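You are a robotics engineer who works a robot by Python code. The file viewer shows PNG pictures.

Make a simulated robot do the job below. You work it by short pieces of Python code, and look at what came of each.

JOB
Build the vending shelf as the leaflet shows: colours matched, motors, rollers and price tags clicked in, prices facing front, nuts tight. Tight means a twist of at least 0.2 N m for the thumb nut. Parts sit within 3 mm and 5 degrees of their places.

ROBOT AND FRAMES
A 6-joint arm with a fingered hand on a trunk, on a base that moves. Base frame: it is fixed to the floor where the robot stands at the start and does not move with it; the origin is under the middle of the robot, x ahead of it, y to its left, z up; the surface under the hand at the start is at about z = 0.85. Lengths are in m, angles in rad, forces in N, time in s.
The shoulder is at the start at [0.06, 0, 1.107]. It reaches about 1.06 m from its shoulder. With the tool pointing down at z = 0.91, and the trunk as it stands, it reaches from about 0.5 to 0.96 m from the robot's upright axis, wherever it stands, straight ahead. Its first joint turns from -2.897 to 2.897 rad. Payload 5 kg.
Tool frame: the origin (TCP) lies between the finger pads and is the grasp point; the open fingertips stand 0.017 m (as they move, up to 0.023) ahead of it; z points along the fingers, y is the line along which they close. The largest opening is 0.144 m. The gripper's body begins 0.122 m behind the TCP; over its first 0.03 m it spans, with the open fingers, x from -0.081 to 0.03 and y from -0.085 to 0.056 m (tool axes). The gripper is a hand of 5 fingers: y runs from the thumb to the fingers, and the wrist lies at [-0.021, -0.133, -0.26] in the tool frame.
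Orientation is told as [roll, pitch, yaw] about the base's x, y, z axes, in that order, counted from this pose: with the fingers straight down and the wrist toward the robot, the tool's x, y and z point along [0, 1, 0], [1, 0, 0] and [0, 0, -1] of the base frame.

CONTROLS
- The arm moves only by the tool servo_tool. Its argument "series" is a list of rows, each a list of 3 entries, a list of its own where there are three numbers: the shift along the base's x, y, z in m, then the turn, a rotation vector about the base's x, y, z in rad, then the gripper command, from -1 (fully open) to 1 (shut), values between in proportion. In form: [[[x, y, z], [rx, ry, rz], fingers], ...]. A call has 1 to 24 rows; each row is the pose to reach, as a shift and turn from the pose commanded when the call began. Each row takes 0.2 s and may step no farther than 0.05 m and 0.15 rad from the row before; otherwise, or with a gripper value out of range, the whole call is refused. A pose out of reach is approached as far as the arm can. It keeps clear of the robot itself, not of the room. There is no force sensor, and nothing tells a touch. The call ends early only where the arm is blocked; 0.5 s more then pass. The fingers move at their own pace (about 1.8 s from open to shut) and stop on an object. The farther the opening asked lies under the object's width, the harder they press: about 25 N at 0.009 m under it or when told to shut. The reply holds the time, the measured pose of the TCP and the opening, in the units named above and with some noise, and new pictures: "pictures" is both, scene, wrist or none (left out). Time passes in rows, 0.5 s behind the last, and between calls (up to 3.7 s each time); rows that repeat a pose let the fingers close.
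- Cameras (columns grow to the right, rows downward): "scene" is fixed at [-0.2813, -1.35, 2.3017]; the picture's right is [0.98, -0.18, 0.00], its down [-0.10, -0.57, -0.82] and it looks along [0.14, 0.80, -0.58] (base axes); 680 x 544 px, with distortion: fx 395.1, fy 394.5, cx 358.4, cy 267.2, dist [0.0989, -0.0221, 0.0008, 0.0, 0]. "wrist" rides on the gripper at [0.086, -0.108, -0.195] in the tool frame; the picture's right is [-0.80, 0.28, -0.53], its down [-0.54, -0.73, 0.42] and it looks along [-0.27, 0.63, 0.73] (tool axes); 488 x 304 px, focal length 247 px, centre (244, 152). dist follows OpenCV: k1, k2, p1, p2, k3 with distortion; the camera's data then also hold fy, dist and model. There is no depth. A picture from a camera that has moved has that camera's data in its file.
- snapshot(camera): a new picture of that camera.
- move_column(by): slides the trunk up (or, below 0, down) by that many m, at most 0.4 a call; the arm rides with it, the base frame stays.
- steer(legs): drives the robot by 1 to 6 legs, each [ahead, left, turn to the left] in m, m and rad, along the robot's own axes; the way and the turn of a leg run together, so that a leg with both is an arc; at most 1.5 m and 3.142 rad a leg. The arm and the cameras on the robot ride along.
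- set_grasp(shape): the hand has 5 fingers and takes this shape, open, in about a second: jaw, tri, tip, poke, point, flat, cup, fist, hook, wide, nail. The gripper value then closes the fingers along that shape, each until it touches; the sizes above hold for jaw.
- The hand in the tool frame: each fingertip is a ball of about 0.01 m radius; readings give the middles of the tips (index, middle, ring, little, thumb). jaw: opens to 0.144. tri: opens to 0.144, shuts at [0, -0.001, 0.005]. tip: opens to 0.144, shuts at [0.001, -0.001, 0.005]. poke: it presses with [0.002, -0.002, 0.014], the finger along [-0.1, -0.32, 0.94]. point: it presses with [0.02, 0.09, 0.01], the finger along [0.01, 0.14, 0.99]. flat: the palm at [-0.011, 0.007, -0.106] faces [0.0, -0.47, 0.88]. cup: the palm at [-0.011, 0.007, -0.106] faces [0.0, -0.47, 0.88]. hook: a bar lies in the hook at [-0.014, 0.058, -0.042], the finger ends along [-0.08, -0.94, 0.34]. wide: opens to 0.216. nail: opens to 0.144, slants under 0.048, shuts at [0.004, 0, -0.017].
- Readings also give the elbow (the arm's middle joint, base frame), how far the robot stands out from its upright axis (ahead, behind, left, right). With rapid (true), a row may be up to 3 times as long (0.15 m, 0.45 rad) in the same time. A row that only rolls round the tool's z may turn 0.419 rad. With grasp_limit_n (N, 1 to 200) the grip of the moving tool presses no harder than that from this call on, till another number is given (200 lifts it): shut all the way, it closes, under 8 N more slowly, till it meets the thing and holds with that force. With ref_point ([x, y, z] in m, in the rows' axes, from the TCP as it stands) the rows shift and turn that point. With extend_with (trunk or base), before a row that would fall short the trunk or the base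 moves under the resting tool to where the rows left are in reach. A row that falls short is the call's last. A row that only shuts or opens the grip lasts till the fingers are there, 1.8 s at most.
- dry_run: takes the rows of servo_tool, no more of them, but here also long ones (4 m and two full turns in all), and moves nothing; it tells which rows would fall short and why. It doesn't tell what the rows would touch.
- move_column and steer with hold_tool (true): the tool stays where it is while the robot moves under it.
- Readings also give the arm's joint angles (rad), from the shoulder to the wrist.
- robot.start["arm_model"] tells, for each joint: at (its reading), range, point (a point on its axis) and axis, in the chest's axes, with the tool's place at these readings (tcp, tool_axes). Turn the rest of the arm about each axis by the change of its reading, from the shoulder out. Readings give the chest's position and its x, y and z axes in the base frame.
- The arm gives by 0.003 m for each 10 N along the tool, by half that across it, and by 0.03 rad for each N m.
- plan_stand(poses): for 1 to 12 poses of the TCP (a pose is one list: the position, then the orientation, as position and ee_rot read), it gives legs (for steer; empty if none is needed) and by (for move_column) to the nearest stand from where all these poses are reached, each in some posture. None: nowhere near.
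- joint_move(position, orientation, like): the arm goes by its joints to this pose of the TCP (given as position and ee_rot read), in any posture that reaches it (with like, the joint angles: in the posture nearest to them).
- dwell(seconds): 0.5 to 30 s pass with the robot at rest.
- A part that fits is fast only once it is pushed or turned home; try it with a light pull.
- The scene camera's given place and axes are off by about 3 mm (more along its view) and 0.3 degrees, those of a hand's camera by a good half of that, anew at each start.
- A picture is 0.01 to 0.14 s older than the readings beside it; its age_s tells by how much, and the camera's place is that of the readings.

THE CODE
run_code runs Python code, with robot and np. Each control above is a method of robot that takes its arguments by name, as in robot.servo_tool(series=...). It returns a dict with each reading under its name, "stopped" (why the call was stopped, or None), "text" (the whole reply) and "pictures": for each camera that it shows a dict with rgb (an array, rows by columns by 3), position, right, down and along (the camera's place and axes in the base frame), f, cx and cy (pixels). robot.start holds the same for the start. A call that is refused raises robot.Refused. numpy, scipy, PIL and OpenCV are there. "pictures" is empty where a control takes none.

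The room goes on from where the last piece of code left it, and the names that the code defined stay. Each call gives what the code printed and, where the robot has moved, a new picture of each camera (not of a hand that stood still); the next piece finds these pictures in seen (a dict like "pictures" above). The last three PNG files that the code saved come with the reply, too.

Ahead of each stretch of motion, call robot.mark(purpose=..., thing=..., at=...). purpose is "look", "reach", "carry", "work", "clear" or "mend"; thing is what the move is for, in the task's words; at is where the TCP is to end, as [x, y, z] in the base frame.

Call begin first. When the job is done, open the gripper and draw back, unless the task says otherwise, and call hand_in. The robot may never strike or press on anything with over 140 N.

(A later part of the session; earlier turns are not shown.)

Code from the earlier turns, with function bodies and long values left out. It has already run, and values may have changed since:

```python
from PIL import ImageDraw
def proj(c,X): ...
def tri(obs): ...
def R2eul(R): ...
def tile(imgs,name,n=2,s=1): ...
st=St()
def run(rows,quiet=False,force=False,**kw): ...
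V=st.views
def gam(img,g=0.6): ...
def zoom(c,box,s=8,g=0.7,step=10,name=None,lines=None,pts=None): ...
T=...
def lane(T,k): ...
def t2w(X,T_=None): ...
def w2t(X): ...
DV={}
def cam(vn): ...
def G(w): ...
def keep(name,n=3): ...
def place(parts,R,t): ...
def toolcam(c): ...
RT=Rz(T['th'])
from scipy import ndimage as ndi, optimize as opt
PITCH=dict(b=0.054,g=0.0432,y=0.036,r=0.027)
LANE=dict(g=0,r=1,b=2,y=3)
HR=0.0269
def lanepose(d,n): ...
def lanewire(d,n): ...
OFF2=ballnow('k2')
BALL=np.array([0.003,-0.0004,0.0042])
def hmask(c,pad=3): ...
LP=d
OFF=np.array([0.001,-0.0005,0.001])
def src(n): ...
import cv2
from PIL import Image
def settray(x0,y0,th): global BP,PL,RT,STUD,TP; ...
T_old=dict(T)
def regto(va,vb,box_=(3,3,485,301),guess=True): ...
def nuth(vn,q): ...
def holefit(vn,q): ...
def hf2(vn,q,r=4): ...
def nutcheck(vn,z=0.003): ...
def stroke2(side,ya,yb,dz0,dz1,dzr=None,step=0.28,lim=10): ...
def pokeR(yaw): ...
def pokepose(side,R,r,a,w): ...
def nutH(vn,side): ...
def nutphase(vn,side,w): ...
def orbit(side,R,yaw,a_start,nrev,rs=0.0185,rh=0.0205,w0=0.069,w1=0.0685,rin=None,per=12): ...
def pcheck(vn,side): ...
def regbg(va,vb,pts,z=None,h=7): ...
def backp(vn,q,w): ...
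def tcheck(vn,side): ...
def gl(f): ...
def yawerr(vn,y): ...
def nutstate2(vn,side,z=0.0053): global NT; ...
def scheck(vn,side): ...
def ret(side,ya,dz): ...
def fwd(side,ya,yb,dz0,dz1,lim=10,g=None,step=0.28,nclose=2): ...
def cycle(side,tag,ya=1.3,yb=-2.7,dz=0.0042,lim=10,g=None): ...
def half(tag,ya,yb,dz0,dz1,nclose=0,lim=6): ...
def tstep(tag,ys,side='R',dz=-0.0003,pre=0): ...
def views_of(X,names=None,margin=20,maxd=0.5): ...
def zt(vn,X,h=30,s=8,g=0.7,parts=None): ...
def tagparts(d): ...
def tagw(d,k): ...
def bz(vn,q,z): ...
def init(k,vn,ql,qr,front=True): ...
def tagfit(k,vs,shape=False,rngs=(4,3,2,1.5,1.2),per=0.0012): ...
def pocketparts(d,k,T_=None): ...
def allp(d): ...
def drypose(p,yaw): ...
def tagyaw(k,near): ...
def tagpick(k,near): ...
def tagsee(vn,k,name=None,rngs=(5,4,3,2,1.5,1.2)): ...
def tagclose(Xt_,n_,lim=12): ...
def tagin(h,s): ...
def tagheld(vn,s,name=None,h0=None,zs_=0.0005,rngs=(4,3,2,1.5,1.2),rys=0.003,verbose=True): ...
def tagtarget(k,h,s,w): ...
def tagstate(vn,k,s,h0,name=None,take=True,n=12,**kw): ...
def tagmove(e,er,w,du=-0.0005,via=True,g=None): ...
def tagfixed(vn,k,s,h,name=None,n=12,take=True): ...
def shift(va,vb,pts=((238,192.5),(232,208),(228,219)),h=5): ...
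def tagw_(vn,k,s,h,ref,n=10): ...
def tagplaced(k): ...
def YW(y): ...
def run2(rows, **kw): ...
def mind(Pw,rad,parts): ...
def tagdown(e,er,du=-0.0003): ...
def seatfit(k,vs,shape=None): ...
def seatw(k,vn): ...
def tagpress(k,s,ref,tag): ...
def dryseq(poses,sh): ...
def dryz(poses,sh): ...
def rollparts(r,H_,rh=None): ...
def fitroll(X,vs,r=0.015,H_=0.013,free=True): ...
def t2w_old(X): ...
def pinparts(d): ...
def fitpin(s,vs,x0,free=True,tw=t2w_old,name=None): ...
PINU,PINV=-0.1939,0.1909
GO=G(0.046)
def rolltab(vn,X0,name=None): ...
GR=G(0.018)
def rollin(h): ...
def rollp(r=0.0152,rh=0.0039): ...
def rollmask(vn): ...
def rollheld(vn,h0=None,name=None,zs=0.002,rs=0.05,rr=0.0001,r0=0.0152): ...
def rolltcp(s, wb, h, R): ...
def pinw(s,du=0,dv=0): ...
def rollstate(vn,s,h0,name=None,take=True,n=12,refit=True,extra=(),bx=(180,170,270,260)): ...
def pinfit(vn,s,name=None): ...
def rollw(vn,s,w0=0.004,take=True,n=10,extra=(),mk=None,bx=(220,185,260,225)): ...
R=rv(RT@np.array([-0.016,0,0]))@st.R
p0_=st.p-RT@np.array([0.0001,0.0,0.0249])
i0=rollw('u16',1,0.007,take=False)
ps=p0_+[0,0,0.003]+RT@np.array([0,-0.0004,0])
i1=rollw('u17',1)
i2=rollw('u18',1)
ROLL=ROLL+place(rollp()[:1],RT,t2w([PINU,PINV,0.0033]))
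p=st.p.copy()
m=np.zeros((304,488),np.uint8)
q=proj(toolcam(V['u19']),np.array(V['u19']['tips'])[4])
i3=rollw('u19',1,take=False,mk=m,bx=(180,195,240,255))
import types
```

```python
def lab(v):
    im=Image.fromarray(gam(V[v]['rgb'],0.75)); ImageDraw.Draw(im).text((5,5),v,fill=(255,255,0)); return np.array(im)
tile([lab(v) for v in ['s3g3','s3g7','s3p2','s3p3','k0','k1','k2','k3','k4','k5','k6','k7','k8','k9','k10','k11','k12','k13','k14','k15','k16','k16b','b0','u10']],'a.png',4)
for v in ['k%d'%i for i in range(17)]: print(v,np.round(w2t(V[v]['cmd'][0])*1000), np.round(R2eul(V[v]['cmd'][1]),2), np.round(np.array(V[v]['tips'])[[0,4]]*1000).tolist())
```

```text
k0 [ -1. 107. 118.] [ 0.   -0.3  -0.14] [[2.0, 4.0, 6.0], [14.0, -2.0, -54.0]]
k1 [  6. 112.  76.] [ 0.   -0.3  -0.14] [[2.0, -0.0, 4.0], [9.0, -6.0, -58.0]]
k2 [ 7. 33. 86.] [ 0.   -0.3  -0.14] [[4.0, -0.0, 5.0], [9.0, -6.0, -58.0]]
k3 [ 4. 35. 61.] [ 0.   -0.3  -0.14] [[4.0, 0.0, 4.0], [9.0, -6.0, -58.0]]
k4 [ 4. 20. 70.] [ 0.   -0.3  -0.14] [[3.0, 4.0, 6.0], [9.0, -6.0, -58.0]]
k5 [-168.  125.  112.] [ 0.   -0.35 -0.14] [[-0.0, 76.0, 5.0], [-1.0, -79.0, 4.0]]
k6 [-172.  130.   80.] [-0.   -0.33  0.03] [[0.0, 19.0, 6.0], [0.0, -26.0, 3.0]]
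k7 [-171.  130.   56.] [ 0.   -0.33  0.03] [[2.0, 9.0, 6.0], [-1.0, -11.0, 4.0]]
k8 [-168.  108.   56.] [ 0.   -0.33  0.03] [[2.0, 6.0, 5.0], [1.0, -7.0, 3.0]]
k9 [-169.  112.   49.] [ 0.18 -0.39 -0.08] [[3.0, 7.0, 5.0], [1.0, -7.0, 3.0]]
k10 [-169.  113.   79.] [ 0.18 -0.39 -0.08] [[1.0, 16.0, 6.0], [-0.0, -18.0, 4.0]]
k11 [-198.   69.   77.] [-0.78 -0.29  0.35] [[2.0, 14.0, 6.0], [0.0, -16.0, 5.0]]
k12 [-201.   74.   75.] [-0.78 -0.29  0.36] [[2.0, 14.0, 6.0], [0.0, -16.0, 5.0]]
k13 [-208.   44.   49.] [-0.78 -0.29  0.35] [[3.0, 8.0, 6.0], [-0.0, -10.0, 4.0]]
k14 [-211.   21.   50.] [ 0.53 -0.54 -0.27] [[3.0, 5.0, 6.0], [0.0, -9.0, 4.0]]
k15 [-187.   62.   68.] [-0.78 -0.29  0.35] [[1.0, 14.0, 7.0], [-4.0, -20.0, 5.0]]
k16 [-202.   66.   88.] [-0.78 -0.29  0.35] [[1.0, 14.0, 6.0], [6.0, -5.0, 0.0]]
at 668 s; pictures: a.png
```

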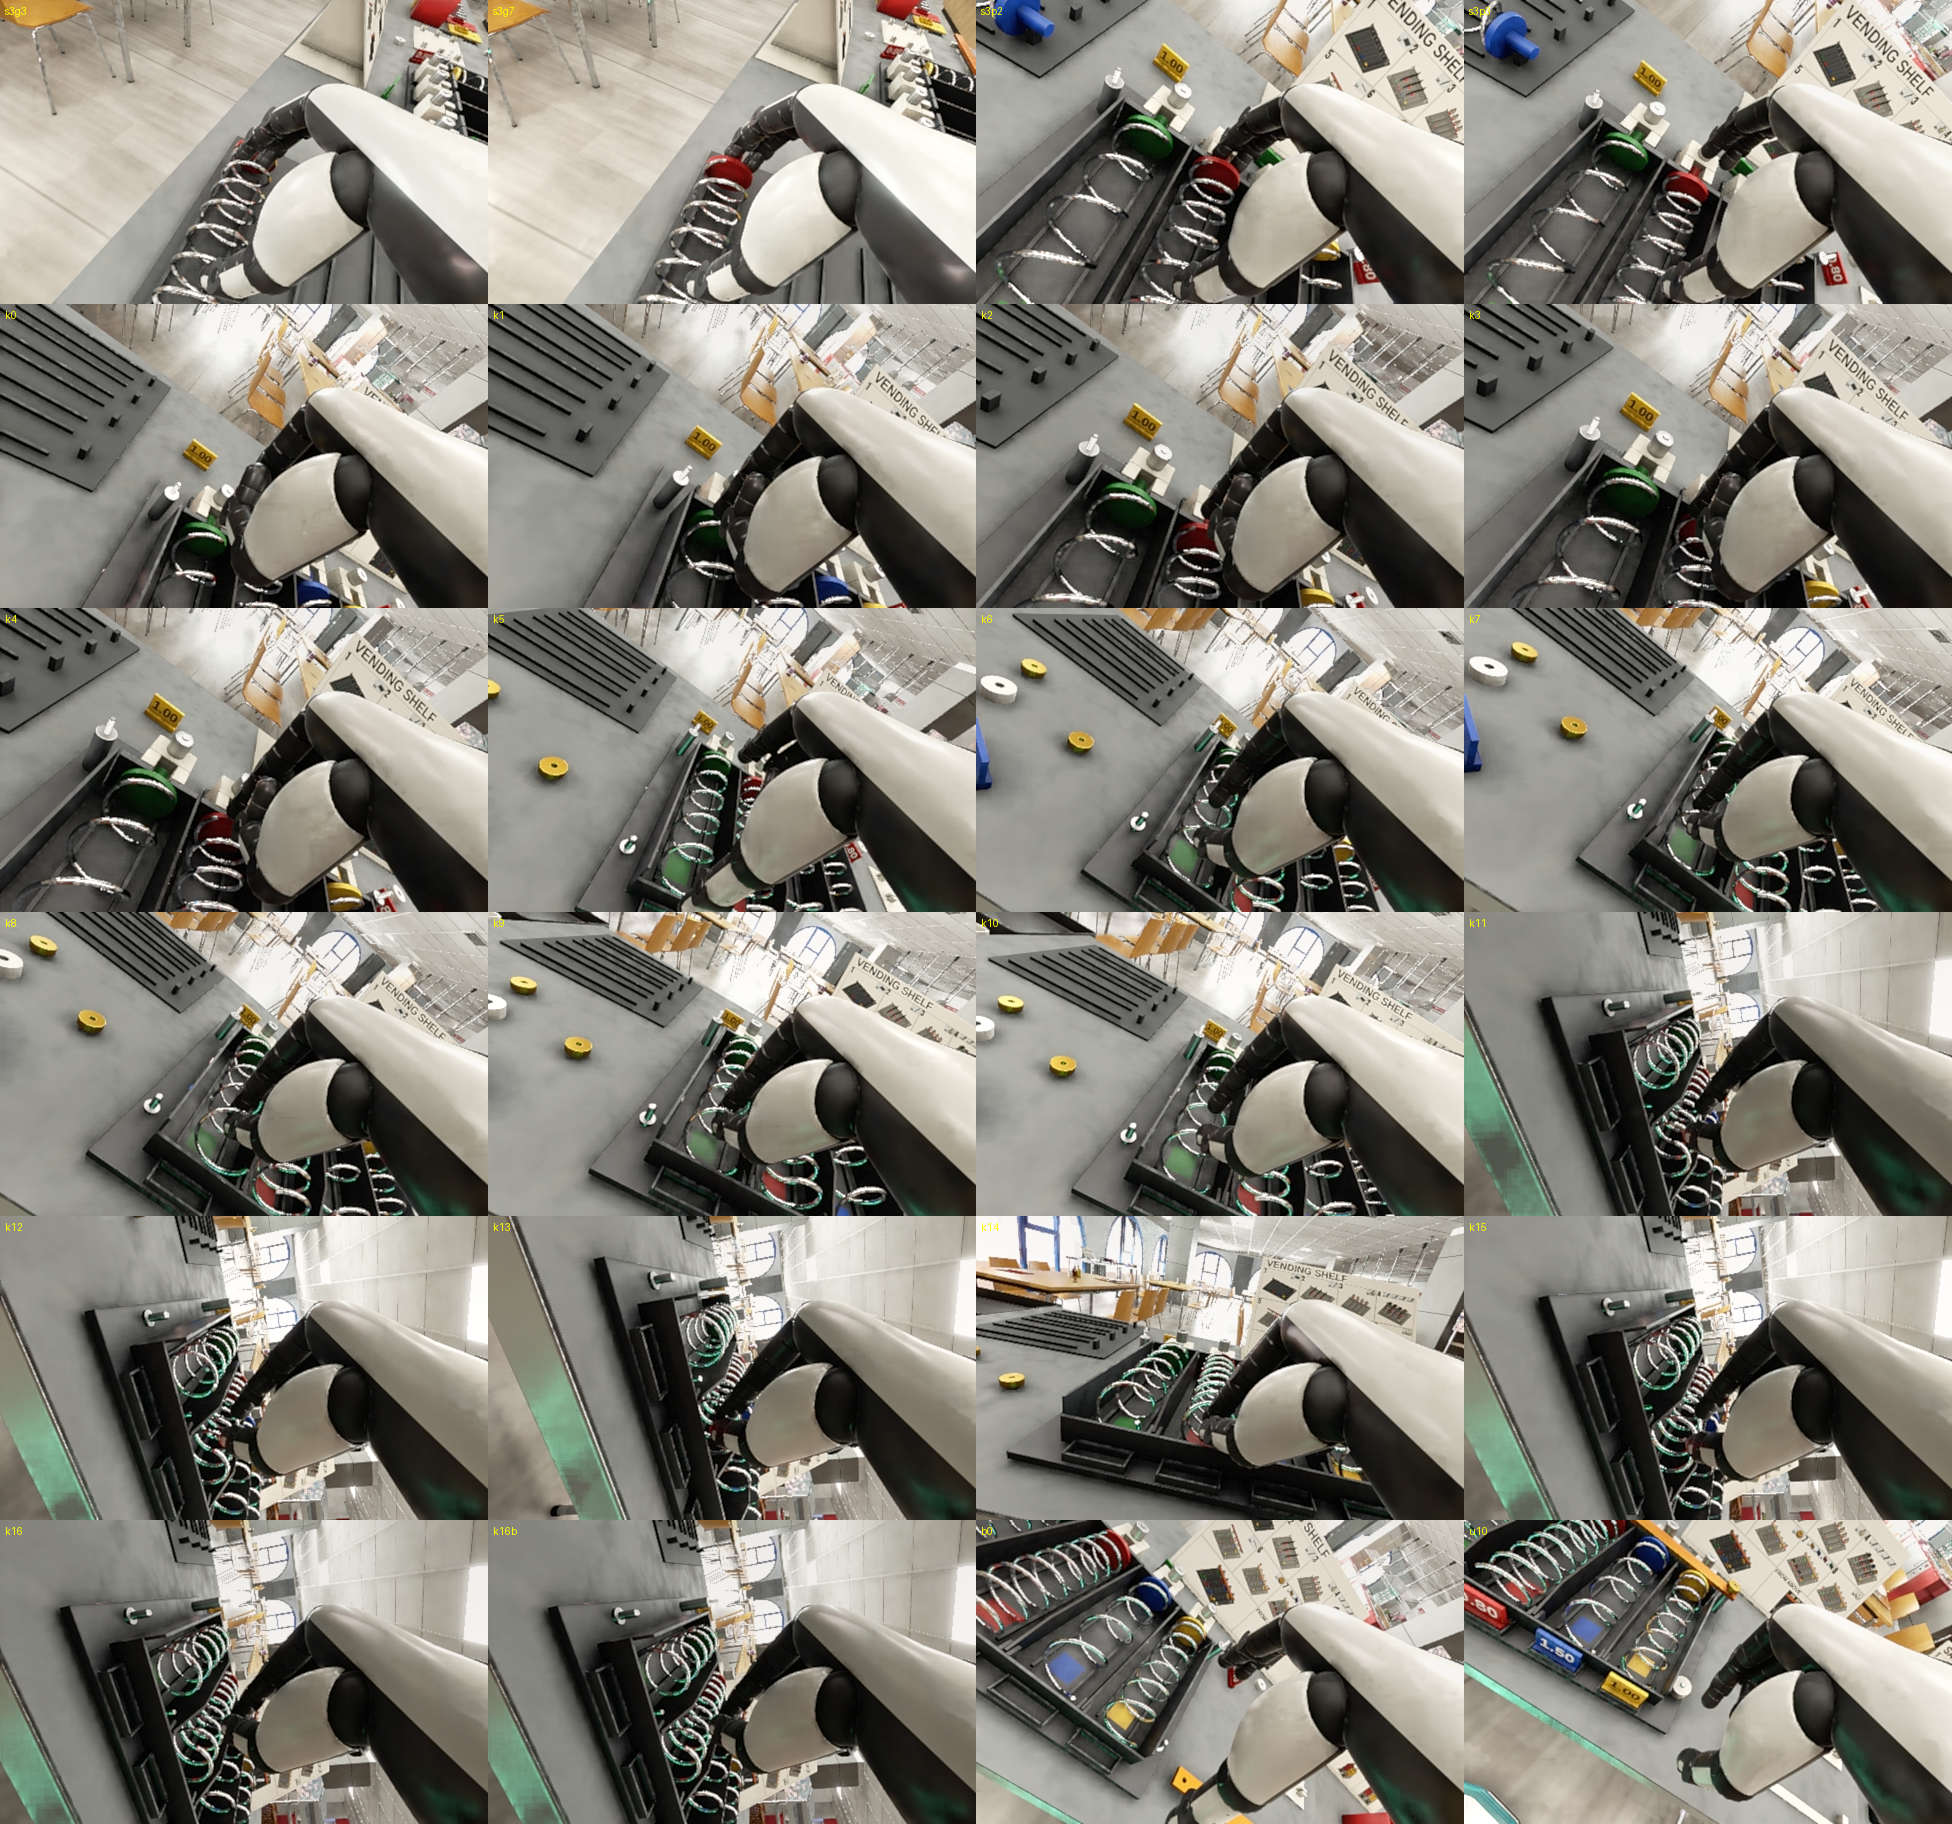

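```python
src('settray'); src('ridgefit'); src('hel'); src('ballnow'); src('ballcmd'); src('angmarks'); print(BALL,OFF,OFF2,HR)
def w2t_old(X):
    c,s=np.cos(T_old['th']),np.sin(T_old['th']); d=np.array(X,float)-[T_old['x0'],T_old['y0'],T_old['z0']]
    return np.array([c*d[0]+s*d[1],-s*d[0]+c*d[1],d[2]])
i0_=[i for i,l in enumerate(st.log) if np.allclose(l[1],V['s4p4']['cmd'][0])][0]; i1_=[i for i,l in enumerate(st.log) if np.allclose(l[1],V['b0']['cmd'][0])][0]
for l in st.log[i0_:i1_+1]:
    nm=[v for v in V if 'cmd' in V[v] and np.allclose(l[1],V[v]['cmd'][0])]
    print(l[0],nm,(w2t_old(l[1])*1000).round(1),np.round(R2eul(l[2]),2),'err',((w2t_old(l[3])-w2t_old(l[1]))*1000).round(1),l[5])
```

```text
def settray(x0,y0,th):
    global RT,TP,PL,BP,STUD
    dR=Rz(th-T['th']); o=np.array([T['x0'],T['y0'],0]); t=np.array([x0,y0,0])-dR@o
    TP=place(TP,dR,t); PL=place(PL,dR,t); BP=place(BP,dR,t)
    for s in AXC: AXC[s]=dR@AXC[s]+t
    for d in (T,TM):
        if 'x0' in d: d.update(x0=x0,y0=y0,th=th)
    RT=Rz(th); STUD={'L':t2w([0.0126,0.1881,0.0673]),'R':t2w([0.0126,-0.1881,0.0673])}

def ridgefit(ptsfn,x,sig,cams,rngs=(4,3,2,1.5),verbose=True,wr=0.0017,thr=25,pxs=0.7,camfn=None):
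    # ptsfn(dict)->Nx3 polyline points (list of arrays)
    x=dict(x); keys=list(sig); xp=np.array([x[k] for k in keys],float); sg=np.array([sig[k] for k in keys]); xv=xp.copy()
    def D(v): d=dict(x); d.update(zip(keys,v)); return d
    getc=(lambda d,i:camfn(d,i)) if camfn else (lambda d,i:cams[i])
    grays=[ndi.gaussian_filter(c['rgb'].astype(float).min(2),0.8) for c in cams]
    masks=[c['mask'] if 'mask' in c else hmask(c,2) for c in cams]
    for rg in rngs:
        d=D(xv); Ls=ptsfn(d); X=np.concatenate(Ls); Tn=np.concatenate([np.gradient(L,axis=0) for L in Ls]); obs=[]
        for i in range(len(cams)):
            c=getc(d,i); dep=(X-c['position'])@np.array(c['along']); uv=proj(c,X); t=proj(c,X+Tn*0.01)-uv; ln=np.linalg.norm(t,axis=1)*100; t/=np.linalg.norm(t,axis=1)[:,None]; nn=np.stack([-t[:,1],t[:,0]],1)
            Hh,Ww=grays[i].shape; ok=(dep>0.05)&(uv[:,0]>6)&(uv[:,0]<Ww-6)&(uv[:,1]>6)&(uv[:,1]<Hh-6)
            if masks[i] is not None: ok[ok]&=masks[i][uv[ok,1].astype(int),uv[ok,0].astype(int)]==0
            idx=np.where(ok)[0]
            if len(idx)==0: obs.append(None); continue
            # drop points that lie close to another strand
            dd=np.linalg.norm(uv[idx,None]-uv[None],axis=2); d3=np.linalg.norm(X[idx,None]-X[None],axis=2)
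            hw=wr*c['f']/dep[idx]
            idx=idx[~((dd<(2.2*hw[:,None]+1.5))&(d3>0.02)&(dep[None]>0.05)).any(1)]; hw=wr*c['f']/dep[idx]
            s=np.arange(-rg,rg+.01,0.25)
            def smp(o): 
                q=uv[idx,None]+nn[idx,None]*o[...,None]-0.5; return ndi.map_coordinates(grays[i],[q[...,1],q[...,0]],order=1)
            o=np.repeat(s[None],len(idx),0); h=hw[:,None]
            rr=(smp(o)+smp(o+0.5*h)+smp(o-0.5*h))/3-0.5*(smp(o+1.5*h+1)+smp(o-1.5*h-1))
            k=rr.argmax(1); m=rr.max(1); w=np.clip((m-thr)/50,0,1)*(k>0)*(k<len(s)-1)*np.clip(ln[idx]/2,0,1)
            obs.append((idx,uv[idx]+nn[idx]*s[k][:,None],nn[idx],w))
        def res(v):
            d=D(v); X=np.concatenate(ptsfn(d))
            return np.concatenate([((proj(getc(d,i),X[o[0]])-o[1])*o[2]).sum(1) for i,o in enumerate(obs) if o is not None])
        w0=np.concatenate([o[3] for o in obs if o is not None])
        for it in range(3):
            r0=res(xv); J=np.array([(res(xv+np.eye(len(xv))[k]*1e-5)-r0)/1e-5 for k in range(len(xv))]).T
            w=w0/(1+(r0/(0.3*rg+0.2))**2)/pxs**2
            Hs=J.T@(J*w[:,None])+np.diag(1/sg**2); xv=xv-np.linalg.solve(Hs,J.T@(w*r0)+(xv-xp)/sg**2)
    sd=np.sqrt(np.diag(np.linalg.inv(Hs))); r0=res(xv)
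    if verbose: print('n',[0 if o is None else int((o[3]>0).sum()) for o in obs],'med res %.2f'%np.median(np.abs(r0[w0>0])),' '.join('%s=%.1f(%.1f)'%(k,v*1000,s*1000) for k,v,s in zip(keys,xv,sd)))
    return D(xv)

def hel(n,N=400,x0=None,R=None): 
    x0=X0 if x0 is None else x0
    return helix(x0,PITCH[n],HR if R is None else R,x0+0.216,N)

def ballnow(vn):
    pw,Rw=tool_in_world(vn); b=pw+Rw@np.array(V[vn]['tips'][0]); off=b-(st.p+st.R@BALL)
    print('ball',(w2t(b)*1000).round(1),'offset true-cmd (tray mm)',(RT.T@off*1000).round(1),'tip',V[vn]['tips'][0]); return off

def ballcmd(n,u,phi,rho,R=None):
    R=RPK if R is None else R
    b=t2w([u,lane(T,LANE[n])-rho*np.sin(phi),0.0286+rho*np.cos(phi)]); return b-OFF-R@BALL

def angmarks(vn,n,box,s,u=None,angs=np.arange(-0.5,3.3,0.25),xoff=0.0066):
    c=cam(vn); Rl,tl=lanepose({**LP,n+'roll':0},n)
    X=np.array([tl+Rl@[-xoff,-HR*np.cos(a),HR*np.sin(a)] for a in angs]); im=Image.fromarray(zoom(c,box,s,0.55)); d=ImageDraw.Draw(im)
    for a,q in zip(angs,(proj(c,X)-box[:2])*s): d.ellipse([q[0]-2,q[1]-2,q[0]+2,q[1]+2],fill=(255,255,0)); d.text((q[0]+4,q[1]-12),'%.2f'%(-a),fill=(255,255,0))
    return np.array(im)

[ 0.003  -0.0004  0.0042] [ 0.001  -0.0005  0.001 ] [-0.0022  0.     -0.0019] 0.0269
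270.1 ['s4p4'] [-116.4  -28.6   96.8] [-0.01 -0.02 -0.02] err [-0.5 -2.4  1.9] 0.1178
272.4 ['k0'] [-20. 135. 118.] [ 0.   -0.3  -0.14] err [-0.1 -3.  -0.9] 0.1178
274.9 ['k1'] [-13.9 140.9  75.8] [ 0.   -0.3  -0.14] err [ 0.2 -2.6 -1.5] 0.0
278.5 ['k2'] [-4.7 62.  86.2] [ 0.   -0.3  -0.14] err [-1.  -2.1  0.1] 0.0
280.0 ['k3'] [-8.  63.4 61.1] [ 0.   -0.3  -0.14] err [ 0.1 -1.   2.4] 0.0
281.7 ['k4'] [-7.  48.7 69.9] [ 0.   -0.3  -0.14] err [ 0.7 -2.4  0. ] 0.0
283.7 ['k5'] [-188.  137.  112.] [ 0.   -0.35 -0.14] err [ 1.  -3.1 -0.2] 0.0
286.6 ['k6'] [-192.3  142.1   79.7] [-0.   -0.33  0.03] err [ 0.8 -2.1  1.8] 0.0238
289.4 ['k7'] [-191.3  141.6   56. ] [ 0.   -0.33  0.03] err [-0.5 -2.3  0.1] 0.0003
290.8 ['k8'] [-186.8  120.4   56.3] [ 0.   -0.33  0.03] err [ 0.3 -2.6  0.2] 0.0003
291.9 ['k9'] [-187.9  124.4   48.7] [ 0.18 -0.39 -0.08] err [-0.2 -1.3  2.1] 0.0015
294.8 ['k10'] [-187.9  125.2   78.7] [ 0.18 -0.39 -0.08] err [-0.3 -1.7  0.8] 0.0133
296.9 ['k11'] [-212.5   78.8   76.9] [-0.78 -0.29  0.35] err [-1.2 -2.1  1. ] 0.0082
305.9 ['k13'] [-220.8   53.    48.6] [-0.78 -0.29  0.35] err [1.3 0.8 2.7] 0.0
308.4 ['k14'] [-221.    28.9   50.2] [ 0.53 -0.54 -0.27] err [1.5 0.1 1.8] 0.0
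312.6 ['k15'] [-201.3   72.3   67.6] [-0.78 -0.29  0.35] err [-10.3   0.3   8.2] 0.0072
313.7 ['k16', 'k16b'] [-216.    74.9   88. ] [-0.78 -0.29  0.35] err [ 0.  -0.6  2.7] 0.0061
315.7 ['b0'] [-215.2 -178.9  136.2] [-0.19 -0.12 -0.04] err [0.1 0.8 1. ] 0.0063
at 668 s; pictures: none, as the robot has not moved
```

```python
T_new=dict(T)
def rollscan(vn,n,u=-0.0015,rolls=np.arange(-np.pi,np.pi,0.02)):
    c=cam(vn); m=hmask(c,2); gI=ndi.gaussian_filter(c['rgb'].astype(float).min(2),0.7); rid=gI-ndi.gaussian_filter(gI,3.0); out=[]
    for r_ in rolls:
        d={**LP,n+'roll':r_,n+'u':u,n+'yaw':0,n+'pit':0}; X=lanewire(d,n)[0]; up=w2t(X)[:,2]>0.036; X=X[up]
        dep=(X-c['position'])@np.array(c['along']); uv=proj(c,X); ok=(dep>0.05)&(uv[:,0]>2)&(uv[:,0]<485)&(uv[:,1]>2)&(uv[:,1]<301)
        ok[ok]&=m[uv[ok,1].astype(int),uv[ok,0].astype(int)]==0
        out.append(ndi.map_coordinates(rid,[uv[ok,1]-.5,uv[ok,0]-.5],order=1).sum()/max(ok.sum(),25) if ok.any() else 0)
    out=np.array(out); k=out.argmax(); return round(float(rolls[k]),2),round(float(out[k]))
settray(T_old['x0'],T_old['y0'],T_old['th'])
try:
    for v in ['s3p3','s4p0','s4p4','k2','k3','k4','k5','k6','k10','k11','k13','k14','k15','k16','b0','n3','n8']:
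        print(v,v in DV,{n:rollscan(v,n) for n in 'grby'})
finally:
    settray(T_new['x0'],T_new['y0'],T_new['th'])
for v in ['n14','r6','t21','t25','t34','t44','t54','u0','u4','u5','u9','u10','u14','u19']:
    print(v,v in DV,{n:rollscan(v,n) for n in 'grby'})
```

```text
s3p3 True {'g': (-0.26, 38), 'r': (-2.58, 46), 'b': (2.84, 11), 'y': (-0.06, 59)}
s4p0 True {'g': (-0.26, 48), 'r': (-2.4, 37), 'b': (-2.12, 15), 'y': (1.88, 8)}
s4p4 True {'g': (-0.26, 47), 'r': (-2.4, 37), 'b': (0.24, 45), 'y': (-0.48, 6)}
k2 True {'g': (-0.26, 45), 'r': (-2.66, 49), 'b': (-0.64, 6), 'y': (-0.2, 22)}
k3 True {'g': (-0.32, 40), 'r': (-2.5, 30), 'b': (-0.12, 11), 'y': (-0.12, 64)}
k4 True {'g': (-0.32, 41), 'r': (-2.54, 48), 'b': (0.4, 10), 'y': (-0.1, 57)}
k5 True {'g': (-0.32, 45), 'r': (-2.38, 65), 'b': (0.34, 63), 'y': (0.1, 63)}
k6 True {'g': (-0.54, 40), 'r': (-2.14, 58), 'b': (0.26, 59), 'y': (0.08, 73)}
k10 True {'g': (0.06, 52), 'r': (-2.16, 57), 'b': (0.32, 63), 'y': (0.24, 21)}
k11 False {'g': (0.1, 54), 'r': (-1.92, 60), 'b': (0.56, 53), 'y': (0.52, 46)}
k13 True {'g': (-0.58, 41), 'r': (3.06, 54), 'b': (0.58, 66), 'y': (0.48, 39)}
k14 True {'g': (-0.2, 59), 'r': (-1.5, 28), 'b': (-3.14, 0), 'y': (-0.48, 6)}
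k15 True {'g': (-0.06, 60), 'r': (0.82, 50), 'b': (0.52, 57), 'y': (0.38, 33)}
k16 True {'g': (-0.08, 56), 'r': (-2.48, 52), 'b': (0.38, 65), 'y': (0.2, 44)}
b0 True {'g': (3.08, 8), 'r': (-2.08, 47), 'b': (0.24, 42), 'y': (0.14, 46)}
n3 True {'g': (0.12, 43), 'r': (-2.0, 25), 'b': (-3.14, 0), 'y': (-3.14, 0)}
n8 True {'g': (0.16, 41), 'r': (-1.98, 23), 'b': (-3.14, 0), 'y': (-3.14, 0)}
n14 True {'g': (-0.1, 12), 'r': (-2.1, 6), 'b': (-3.14, 0), 'y': (-3.14, 0)}
r6 True {'g': (-3.14, 0), 'r': (-1.84, 71), 'b': (0.62, 50), 'y': (-2.86, 1)}
t21 True {'g': (-3.14, 0), 'r': (-2.4, 51), 'b': (2.1, 1), 'y': (-3.14, 0)}
t25 True {'g': (0.26, 1), 'r': (-2.4, 49), 'b': (-2.16, 1), 'y': (-3.14, 0)}
t34 True {'g': (-0.02, 62), 'r': (-2.04, 3), 'b': (-3.14, 0), 'y': (-3.14, 0)}
t44 True {'g': (-3.14, 0), 'r': (-2.04, 37), 'b': (0.5, 45), 'y': (0.58, 45)}
t54 True {'g': (-3.14, 0), 'r': (-3.14, 0), 'b': (0.52, 40), 'y': (0.54, 40)}
u0 False {'g': (-3.14, 0), 'r': (-3.14, 0), 'b': (0.28, 37), 'y': (0.22, 39)}
u4 True {'g': (-3.14, 0), 'r': (-2.1, 41), 'b': (0.54, 38), 'y': (0.54, 41)}
u5 True {'g': (-3.14, 0), 'r': (-2.24, 38), 'b': (0.48, 38), 'y': (0.52, 40)}
u9 True {'g': (-0.16, 7), 'r': (-2.12, 41), 'b': (0.52, 43), 'y': (0.52, 41)}
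u10 False {'g': (0.16, 2), 'r': (-2.3, 44), 'b': (0.3, 46), 'y': (0.26, 41)}
u14 True {'g': (-1.32, 8), 'r': (-2.12, 56), 'b': (0.5, 80), 'y': (0.6, 37)}
u19 True {'g': (-1.36, 6), 'r': (-2.12, 76), 'b': (0.56, 82), 'y': (0.56, 77)}
at 668 s; pictures: none, as the robot has not moved
```

```python
def endview(vn,n,h=42,s=6,angs=np.arange(-1.0,3.3,0.25),xoff=0.222,g=0.6):
    c=cam(vn); Rl,tl=lanepose({**LP,n+'roll':0,n+'yaw':0,n+'pit':0},n); q=proj(c,tl+Rl@[-xoff,0,0]); bx=(int(q[0])-h,int(q[1])-h,int(q[0])+h,int(q[1])+h)
    X=np.array([tl+Rl@[-xoff,-HR*np.cos(a),HR*np.sin(a)] for a in angs]); im=Image.fromarray(zoom(c,bx,s,g)); d=ImageDraw.Draw(im)
    for a,q in zip(angs,(proj(c,X)-bx[:2])*s):
        d.ellipse([q[0]-1.5,q[1]-1.5,q[0]+1.5,q[1]+1.5],fill=(255,0,0))
        if abs(a*2-round(a*2))<1e-6: d.text((q[0]+4,q[1]-12),'%.1f'%(-a),fill=(255,255,0))
    d.text((5,2*h*s-14),vn+' '+n,fill=(255,255,0)); return np.array(im)
tile([endview(v,n) for v,n in [('u4','y'),('u9','y'),('t54','y'),('t44','y'),('u4','b'),('u9','b'),('t54','b'),('t44','b'),('t34','g'),('u14','g'),('t21','r'),('t25','r')]],'a.png',4)
```

```text
at 668 s; pictures: none, as the robot has not moved
```

```python
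tile([endview(v,n,h=40) for v,n in [('u4','y'),('u9','y'),('t54','y'),('t44','y'),('u4','b'),('u9','b'),('t54','b'),('t44','b'),('t34','g'),('u14','g'),('t21','r'),('t25','r')]],'e1.png',4)
```

```text
at 668 s; pictures: e1.png
```

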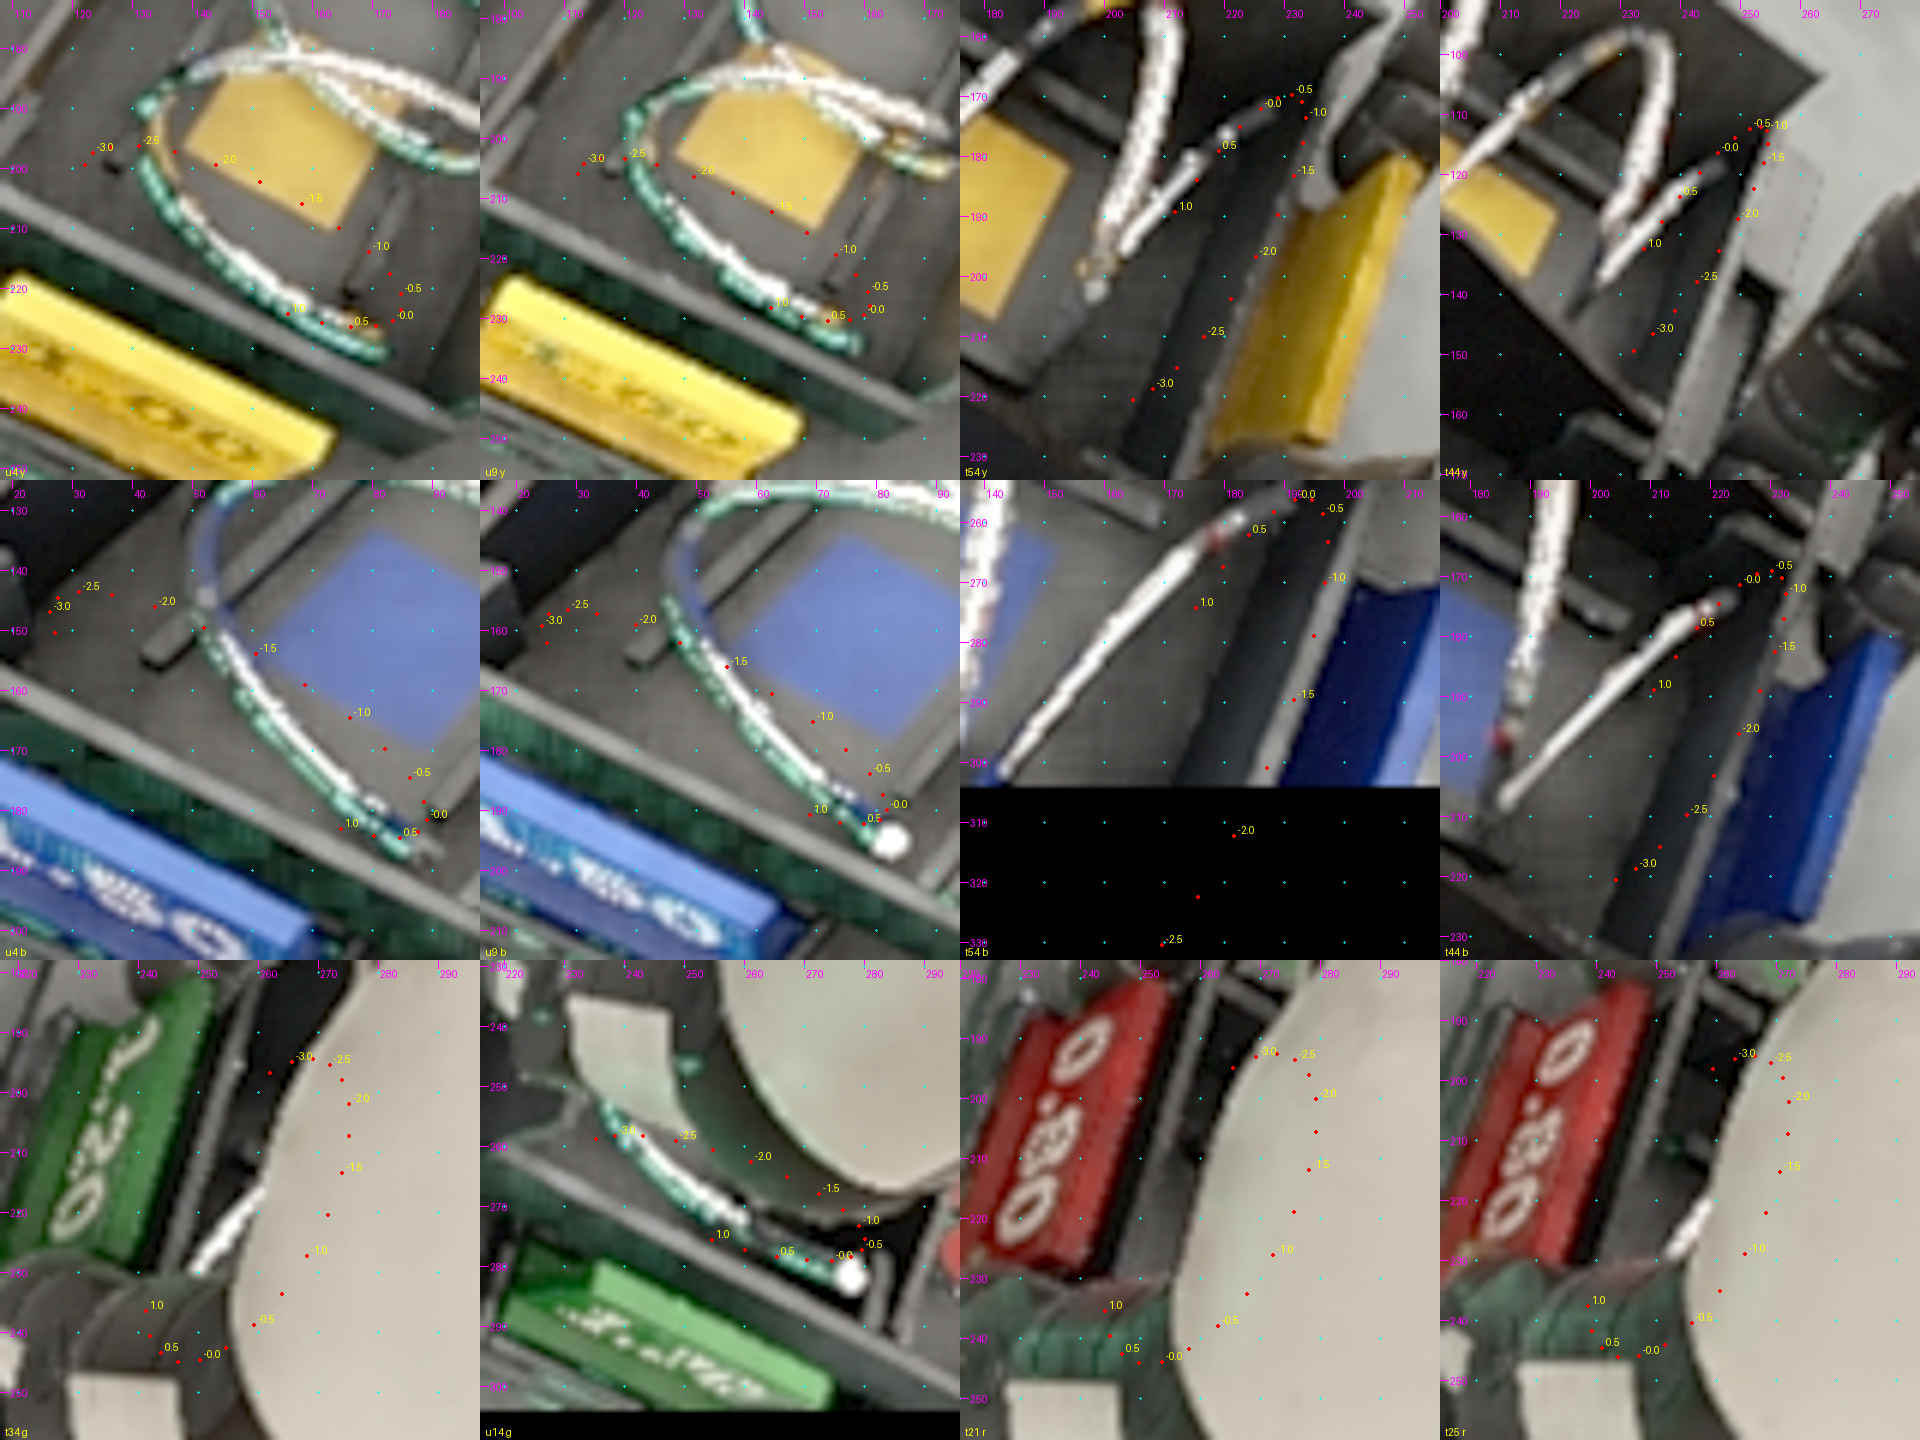

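```python
def endpt(n,roll=0,u=-0.0015,w=0.029): return t2w([u-0.222,lane(T,LANE[n])-HR*np.cos(roll),w-HR*np.sin(roll)])
names=list(V); i12=names.index('n12')
for n in 'gby': print(n,[(v[0],v[1],v[2],v[3]) for v in views_of(endpt(n),names[i12:],margin=8)])
print('r',[(v[0],v[1],v[2],v[3]) for v in views_of(endpt('r',-2.4),names[i12:],margin=8)])
```

```text
g [('u16', 0.27, -69, 43), ('u17', 0.27, -69, 42), ('u18', 0.27, -69, 43), ('u15', 0.29, -69, 46)]
b [('u7', 0.2, 20, 64), ('t55a', 0.21, -143, 66), ('u6', 0.21, 20, 65), ('u8', 0.21, 21, 65), ('t54', 0.22, -144, 67), ('t55b', 0.22, -144, 67), ('t53', 0.23, -143, 69), ('u5', 0.23, 21, 67), ('t44', 0.25, -118, 52), ('t45b', 0.25, -118, 52), ('t43', 0.26, -117, 54), ('u0', 0.26, -144, 71), ('u4', 0.26, 22, 70), ('u9', 0.29, 25, 72), ('u10', 0.33, 12, 58), ('r5', 0.34, 118, 45), ('r7', 0.34, 118, 44), ('r8', 0.34, 118, 44), ('r9', 0.34, 118, 44), ('r10', 0.34, 118, 44), ('r11', 0.34, 118, 44), ('r12', 0.34, 118, 44), ('r13', 0.34, 118, 44), ('r4', 0.35, 118, 46), ('r3', 0.36, 118, 48)]
y [('u6', 0.21, -35, 63), ('u7', 0.21, -35, 62), ('u8', 0.21, -35, 64), ('u5', 0.23, -35, 66), ('t54', 0.25, -117, 53), ('t55b', 0.25, -117, 53), ('t53', 0.26, -117, 55), ('u4', 0.26, -34, 69), ('u0', 0.29, -118, 58), ('u9', 0.29, -31, 72), ('t44', 0.3, -109, 40), ('t45a', 0.3, -109, 39), ('t43', 0.31, -108, 42), ('t45b', 0.31, -109, 40), ('u10', 0.32, -15, 58)]
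r [('t35a', 0.21, 18, 54), ('t34', 0.22, 19, 56), ('t35b', 0.22, 18, 56), ('t36', 0.22, 19, 56), ('t37', 0.22, 18, 56), ('t33', 0.23, 19, 58), ('u16', 0.29, -73, 36), ('u17', 0.29, -72, 35), ('u18', 0.29, -73, 36), ('u15', 0.3, -73, 38), ('u14', 0.33, -72, 44), ('u10', 0.35, 44, 46), ('u19', 0.35, -73, 46)]
at 668 s; pictures: none, as the robot has not moved
```

```python
def ez(vn,n,roll=0,h=11,s=20,g=0.6):
    c=cam(vn); q=proj(c,endpt(n,roll)); bx=(int(q[0])-h,int(q[1])-h,int(q[0])+h,int(q[1])+h)
    im=Image.fromarray(zoom(c,bx,s,g,step=5)); d=ImageDraw.Draw(im)
    for r_ in (-0.2,-0.1,0,0.1,0.2):
        q=(proj(c,endpt(n,roll+r_))-bx[:2])*s; d.ellipse([q[0]-2,q[1]-2,q[0]+2,q[1]+2],fill=(255,0,0)); d.text((q[0]+4,q[1]-12),'%.1f'%(roll+r_),fill=(255,255,0))
    d.text((5,2*h*s-14),vn+' '+n,fill=(255,255,0)); return np.array(im)
tile([ez(v,n) for v,n in [('u7','b'),('u9','b'),('t55a','b'),('t44','b'),('r7','b'),('r13','b'),('u6','y'),('u9','y'),('t54','y'),('t44','y'),('t45a','y'),('u16','g'),('u15','g'),('u14','g')]]+[ez('t34','r',-2.4,22,10),ez('u14','r',-2.4,22,10)],'e2.png',4)
```

```text
at 668 s; pictures: e2.png
```

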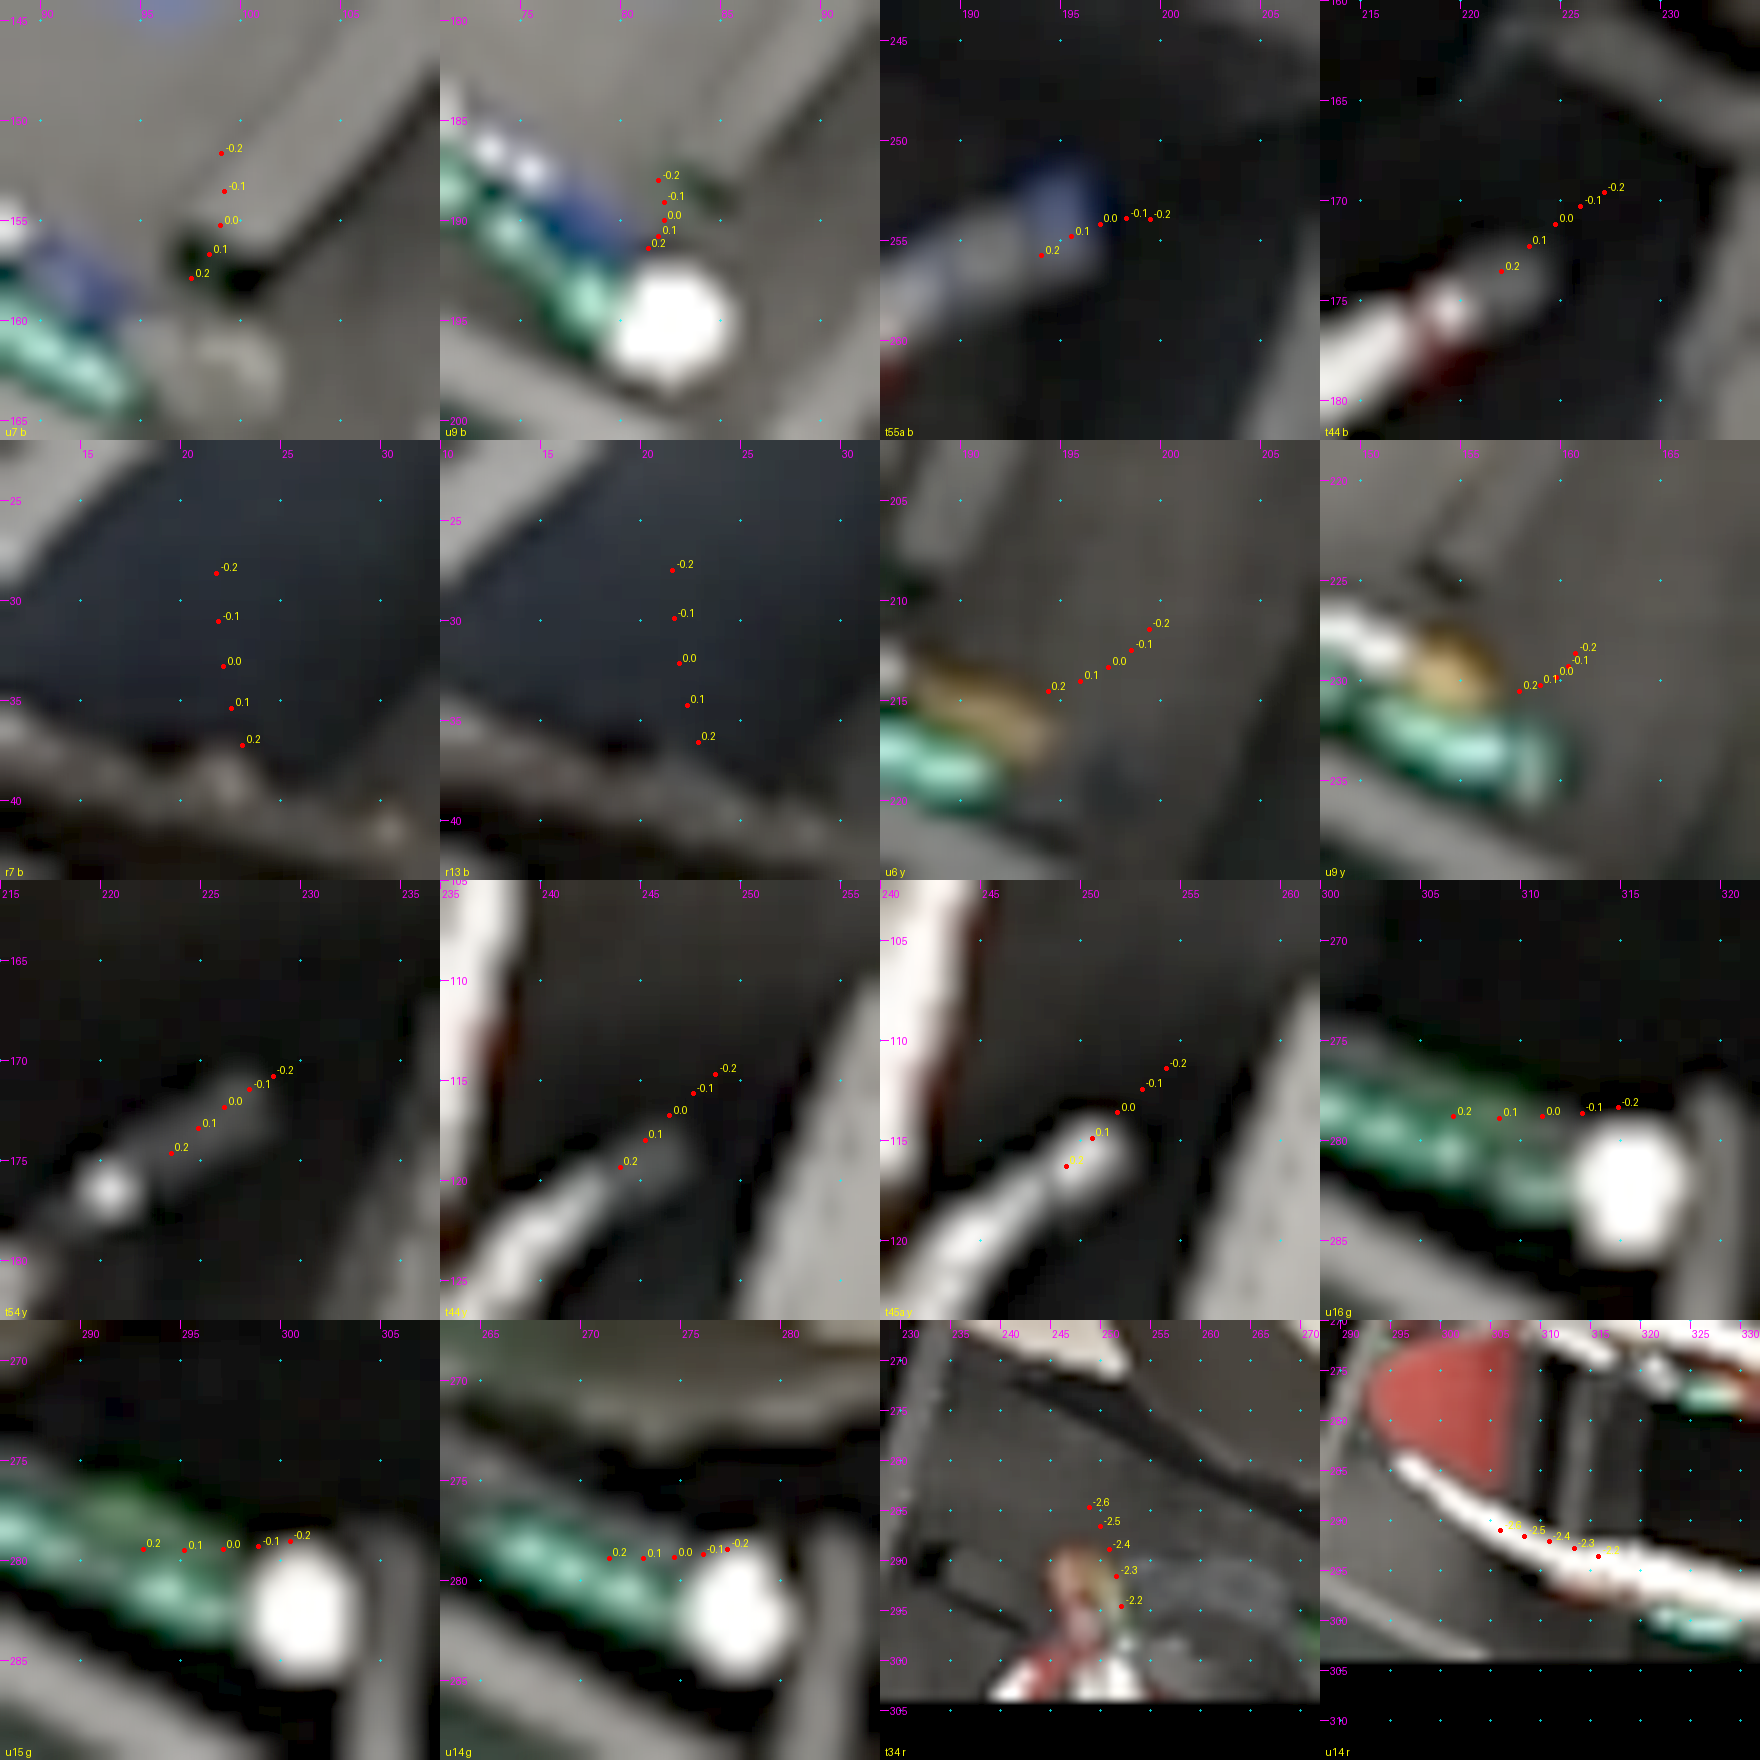

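```python
def endtri(n,obs):
    X,res=tri([(cam(v),np.array(q)) for v,q in obs]); x=w2t(X)-[0,lane(T,LANE[n]),0]; print(n,(x*1000).round(1),'roll %.3f'%np.arctan2(0.029-x[2],-x[1]),[r.tolist() for r in res]); return x
endtri('b',[('u7',(99.7,162.3)),('u9',(82.3,195.0)),('t55a',(195.9,253.7)),('t44',(222.8,173.4))])
endtri('y',[('u6',(197.3,218.0)),('u9',(158.5,234.0)),('t54',(227.5,172.3)),('t44',(245.0,118.6)),('t45a',(251,115.3))])
endtri('g',[('u16',(315.4,282.3)),('u15',(301,282.5)),('u14',(278,281.6))])
for n in 'grby':
    print(n,[(v[0],v[1],v[2],v[3]) for v in views_of(t2w([-0.005,lane(T,LANE[n]),0.05]),names[i12:],margin=15,maxd=0.42)])
```

```text
b [-225.   -28.9   21.1] roll 0.266 [[-0.5, 0.4], [0.4, -0.3], [-0.1, 0.1], [0.1, -0.1]]
y [-225.4  -29.6   23.8] roll 0.175 [[-0.5, 0.4], [1.3, -0.5], [-1.4, 0.8], [1.0, -0.1], [0.3, 0.2]]
g [-225.5  -29.8   32. ] roll -0.099 [[-0.0, -0.2], [0.0, 0.1], [-0.0, 0.1]]
g [('n12', 0.24, 87, 64), ('n13', 0.24, 81, 64), ('n14', 0.24, 60, 66), ('q1', 0.28, -11, 55), ('t50', 0.36, -166, 33), ('t52', 0.36, -165, 34)]
r [('n12', 0.22, 90, 84), ('n13', 0.22, 58, 84), ('n16', 0.32, -137, 43), ('n17', 0.32, -137, 43), ('r14a', 0.32, 56, 43), ('r14b', 0.32, 56, 43), ('q8', 0.34, -75, 39), ('r5', 0.4, 71, 33), ('r7', 0.4, 71, 33), ('r8', 0.4, 71, 33), ('r9', 0.4, 71, 33), ('r10', 0.4, 71, 33), ('r11', 0.4, 70, 33), ('r12', 0.4, 71, 33), ('r13', 0.4, 71, 33), ('r4', 0.41, 71, 35), ('r3', 0.42, 71, 36)]
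b [('r13a', 0.22, 18, 80), ('r17', 0.23, 17, 73), ('r16', 0.24, 26, 65), ('r15', 0.25, 30, 60), ('r14a', 0.27, 41, 52), ('r14b', 0.27, 41, 52), ('r18', 0.28, 19, 75), ('r7', 0.33, 65, 40), ('r8', 0.33, 65, 41), ('r10', 0.33, 66, 41), ('r11', 0.33, 65, 41), ('r12', 0.33, 65, 41), ('r13', 0.33, 65, 41), ('r4', 0.34, 66, 42), ('r5', 0.34, 65, 41), ('r9', 0.34, 65, 41), ('r3', 0.35, 65, 44), ('u5', 0.36, 8, 32), ('n16', 0.37, -125, 36), ('n17', 0.37, -125, 36), ('n15', 0.38, -81, 35), ('u4', 0.38, 9, 36), ('q8', 0.4, -79, 32), ('u9', 0.4, 10, 39)]
y [('r13a', 0.23, -68, 70), ('r17', 0.23, -48, 68), ('t11', 0.23, 47, 45), ('r15', 0.24, -13, 64), ('r16', 0.24, -25, 66), ('r14a', 0.25, 11, 60), ('r14b', 0.25, 11, 60), ('t10', 0.25, 46, 51), ('t12', 0.25, 47, 50), ('r5', 0.28, 55, 51), ('r7', 0.28, 55, 51), ('r8', 0.28, 55, 51), ('r9', 0.28, 55, 51), ('r10', 0.28, 55, 51), ('r11', 0.28, 55, 51), ('r12', 0.28, 55, 51), ('r13', 0.28, 55, 51), ('r18', 0.28, -45, 72), ('r4', 0.29, 55, 53), ('r3', 0.3, 55, 55), ('u6', 0.34, -7, 29), ('u7', 0.34, -7, 28), ('u8', 0.34, -7, 29), ('u5', 0.35, -7, 32), ('u4', 0.37, -6, 37), ('u9', 0.39, -5, 40)]
at 668 s; pictures: none, as the robot has not moved
```

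```python
def wire2(d,n,N=500):
    a=np.linspace(0,2*np.pi*0.216/PITCH[n],N); X=np.stack([-d['x0']-a/a[-1]*d['L'],-d['R']*np.cos(a),d['R']*np.sin(a)],1)
    Rl,tl=lanepose(d,n); return X@Rl.T+tl
W2=dict(LP,x0=0.0075,L=0.216,R=0.030)
for n,r_ in dict(g=-0.05,r=-2.35,b=0.26,y=0.17).items(): W2.update({n+'roll':r_,n+'yaw':0,n+'pit':0,n+'v':0,n+'u':-0.0015,n+'w':0.029})
def wov(vn,bx,s,name,d=None,ns='grby',g=0.6):
    c=cam(vn); X=np.concatenate([wire2(d or W2,n,260) for n in ns]); X=X[(X-c['position'])@np.array(c['along'])>0.05]; zoom(c,bx,s,g,pts=X,name=name)
wov('u6',(0,0,270,240),7,'e1.png'); wov('t54',(0,20,250,304),6,'e2.png'); wov('r13a',(0,60,300,304),6,'e3.png')
```

```text
at 668 s; pictures: e1.png, e2.png, e3.png
```

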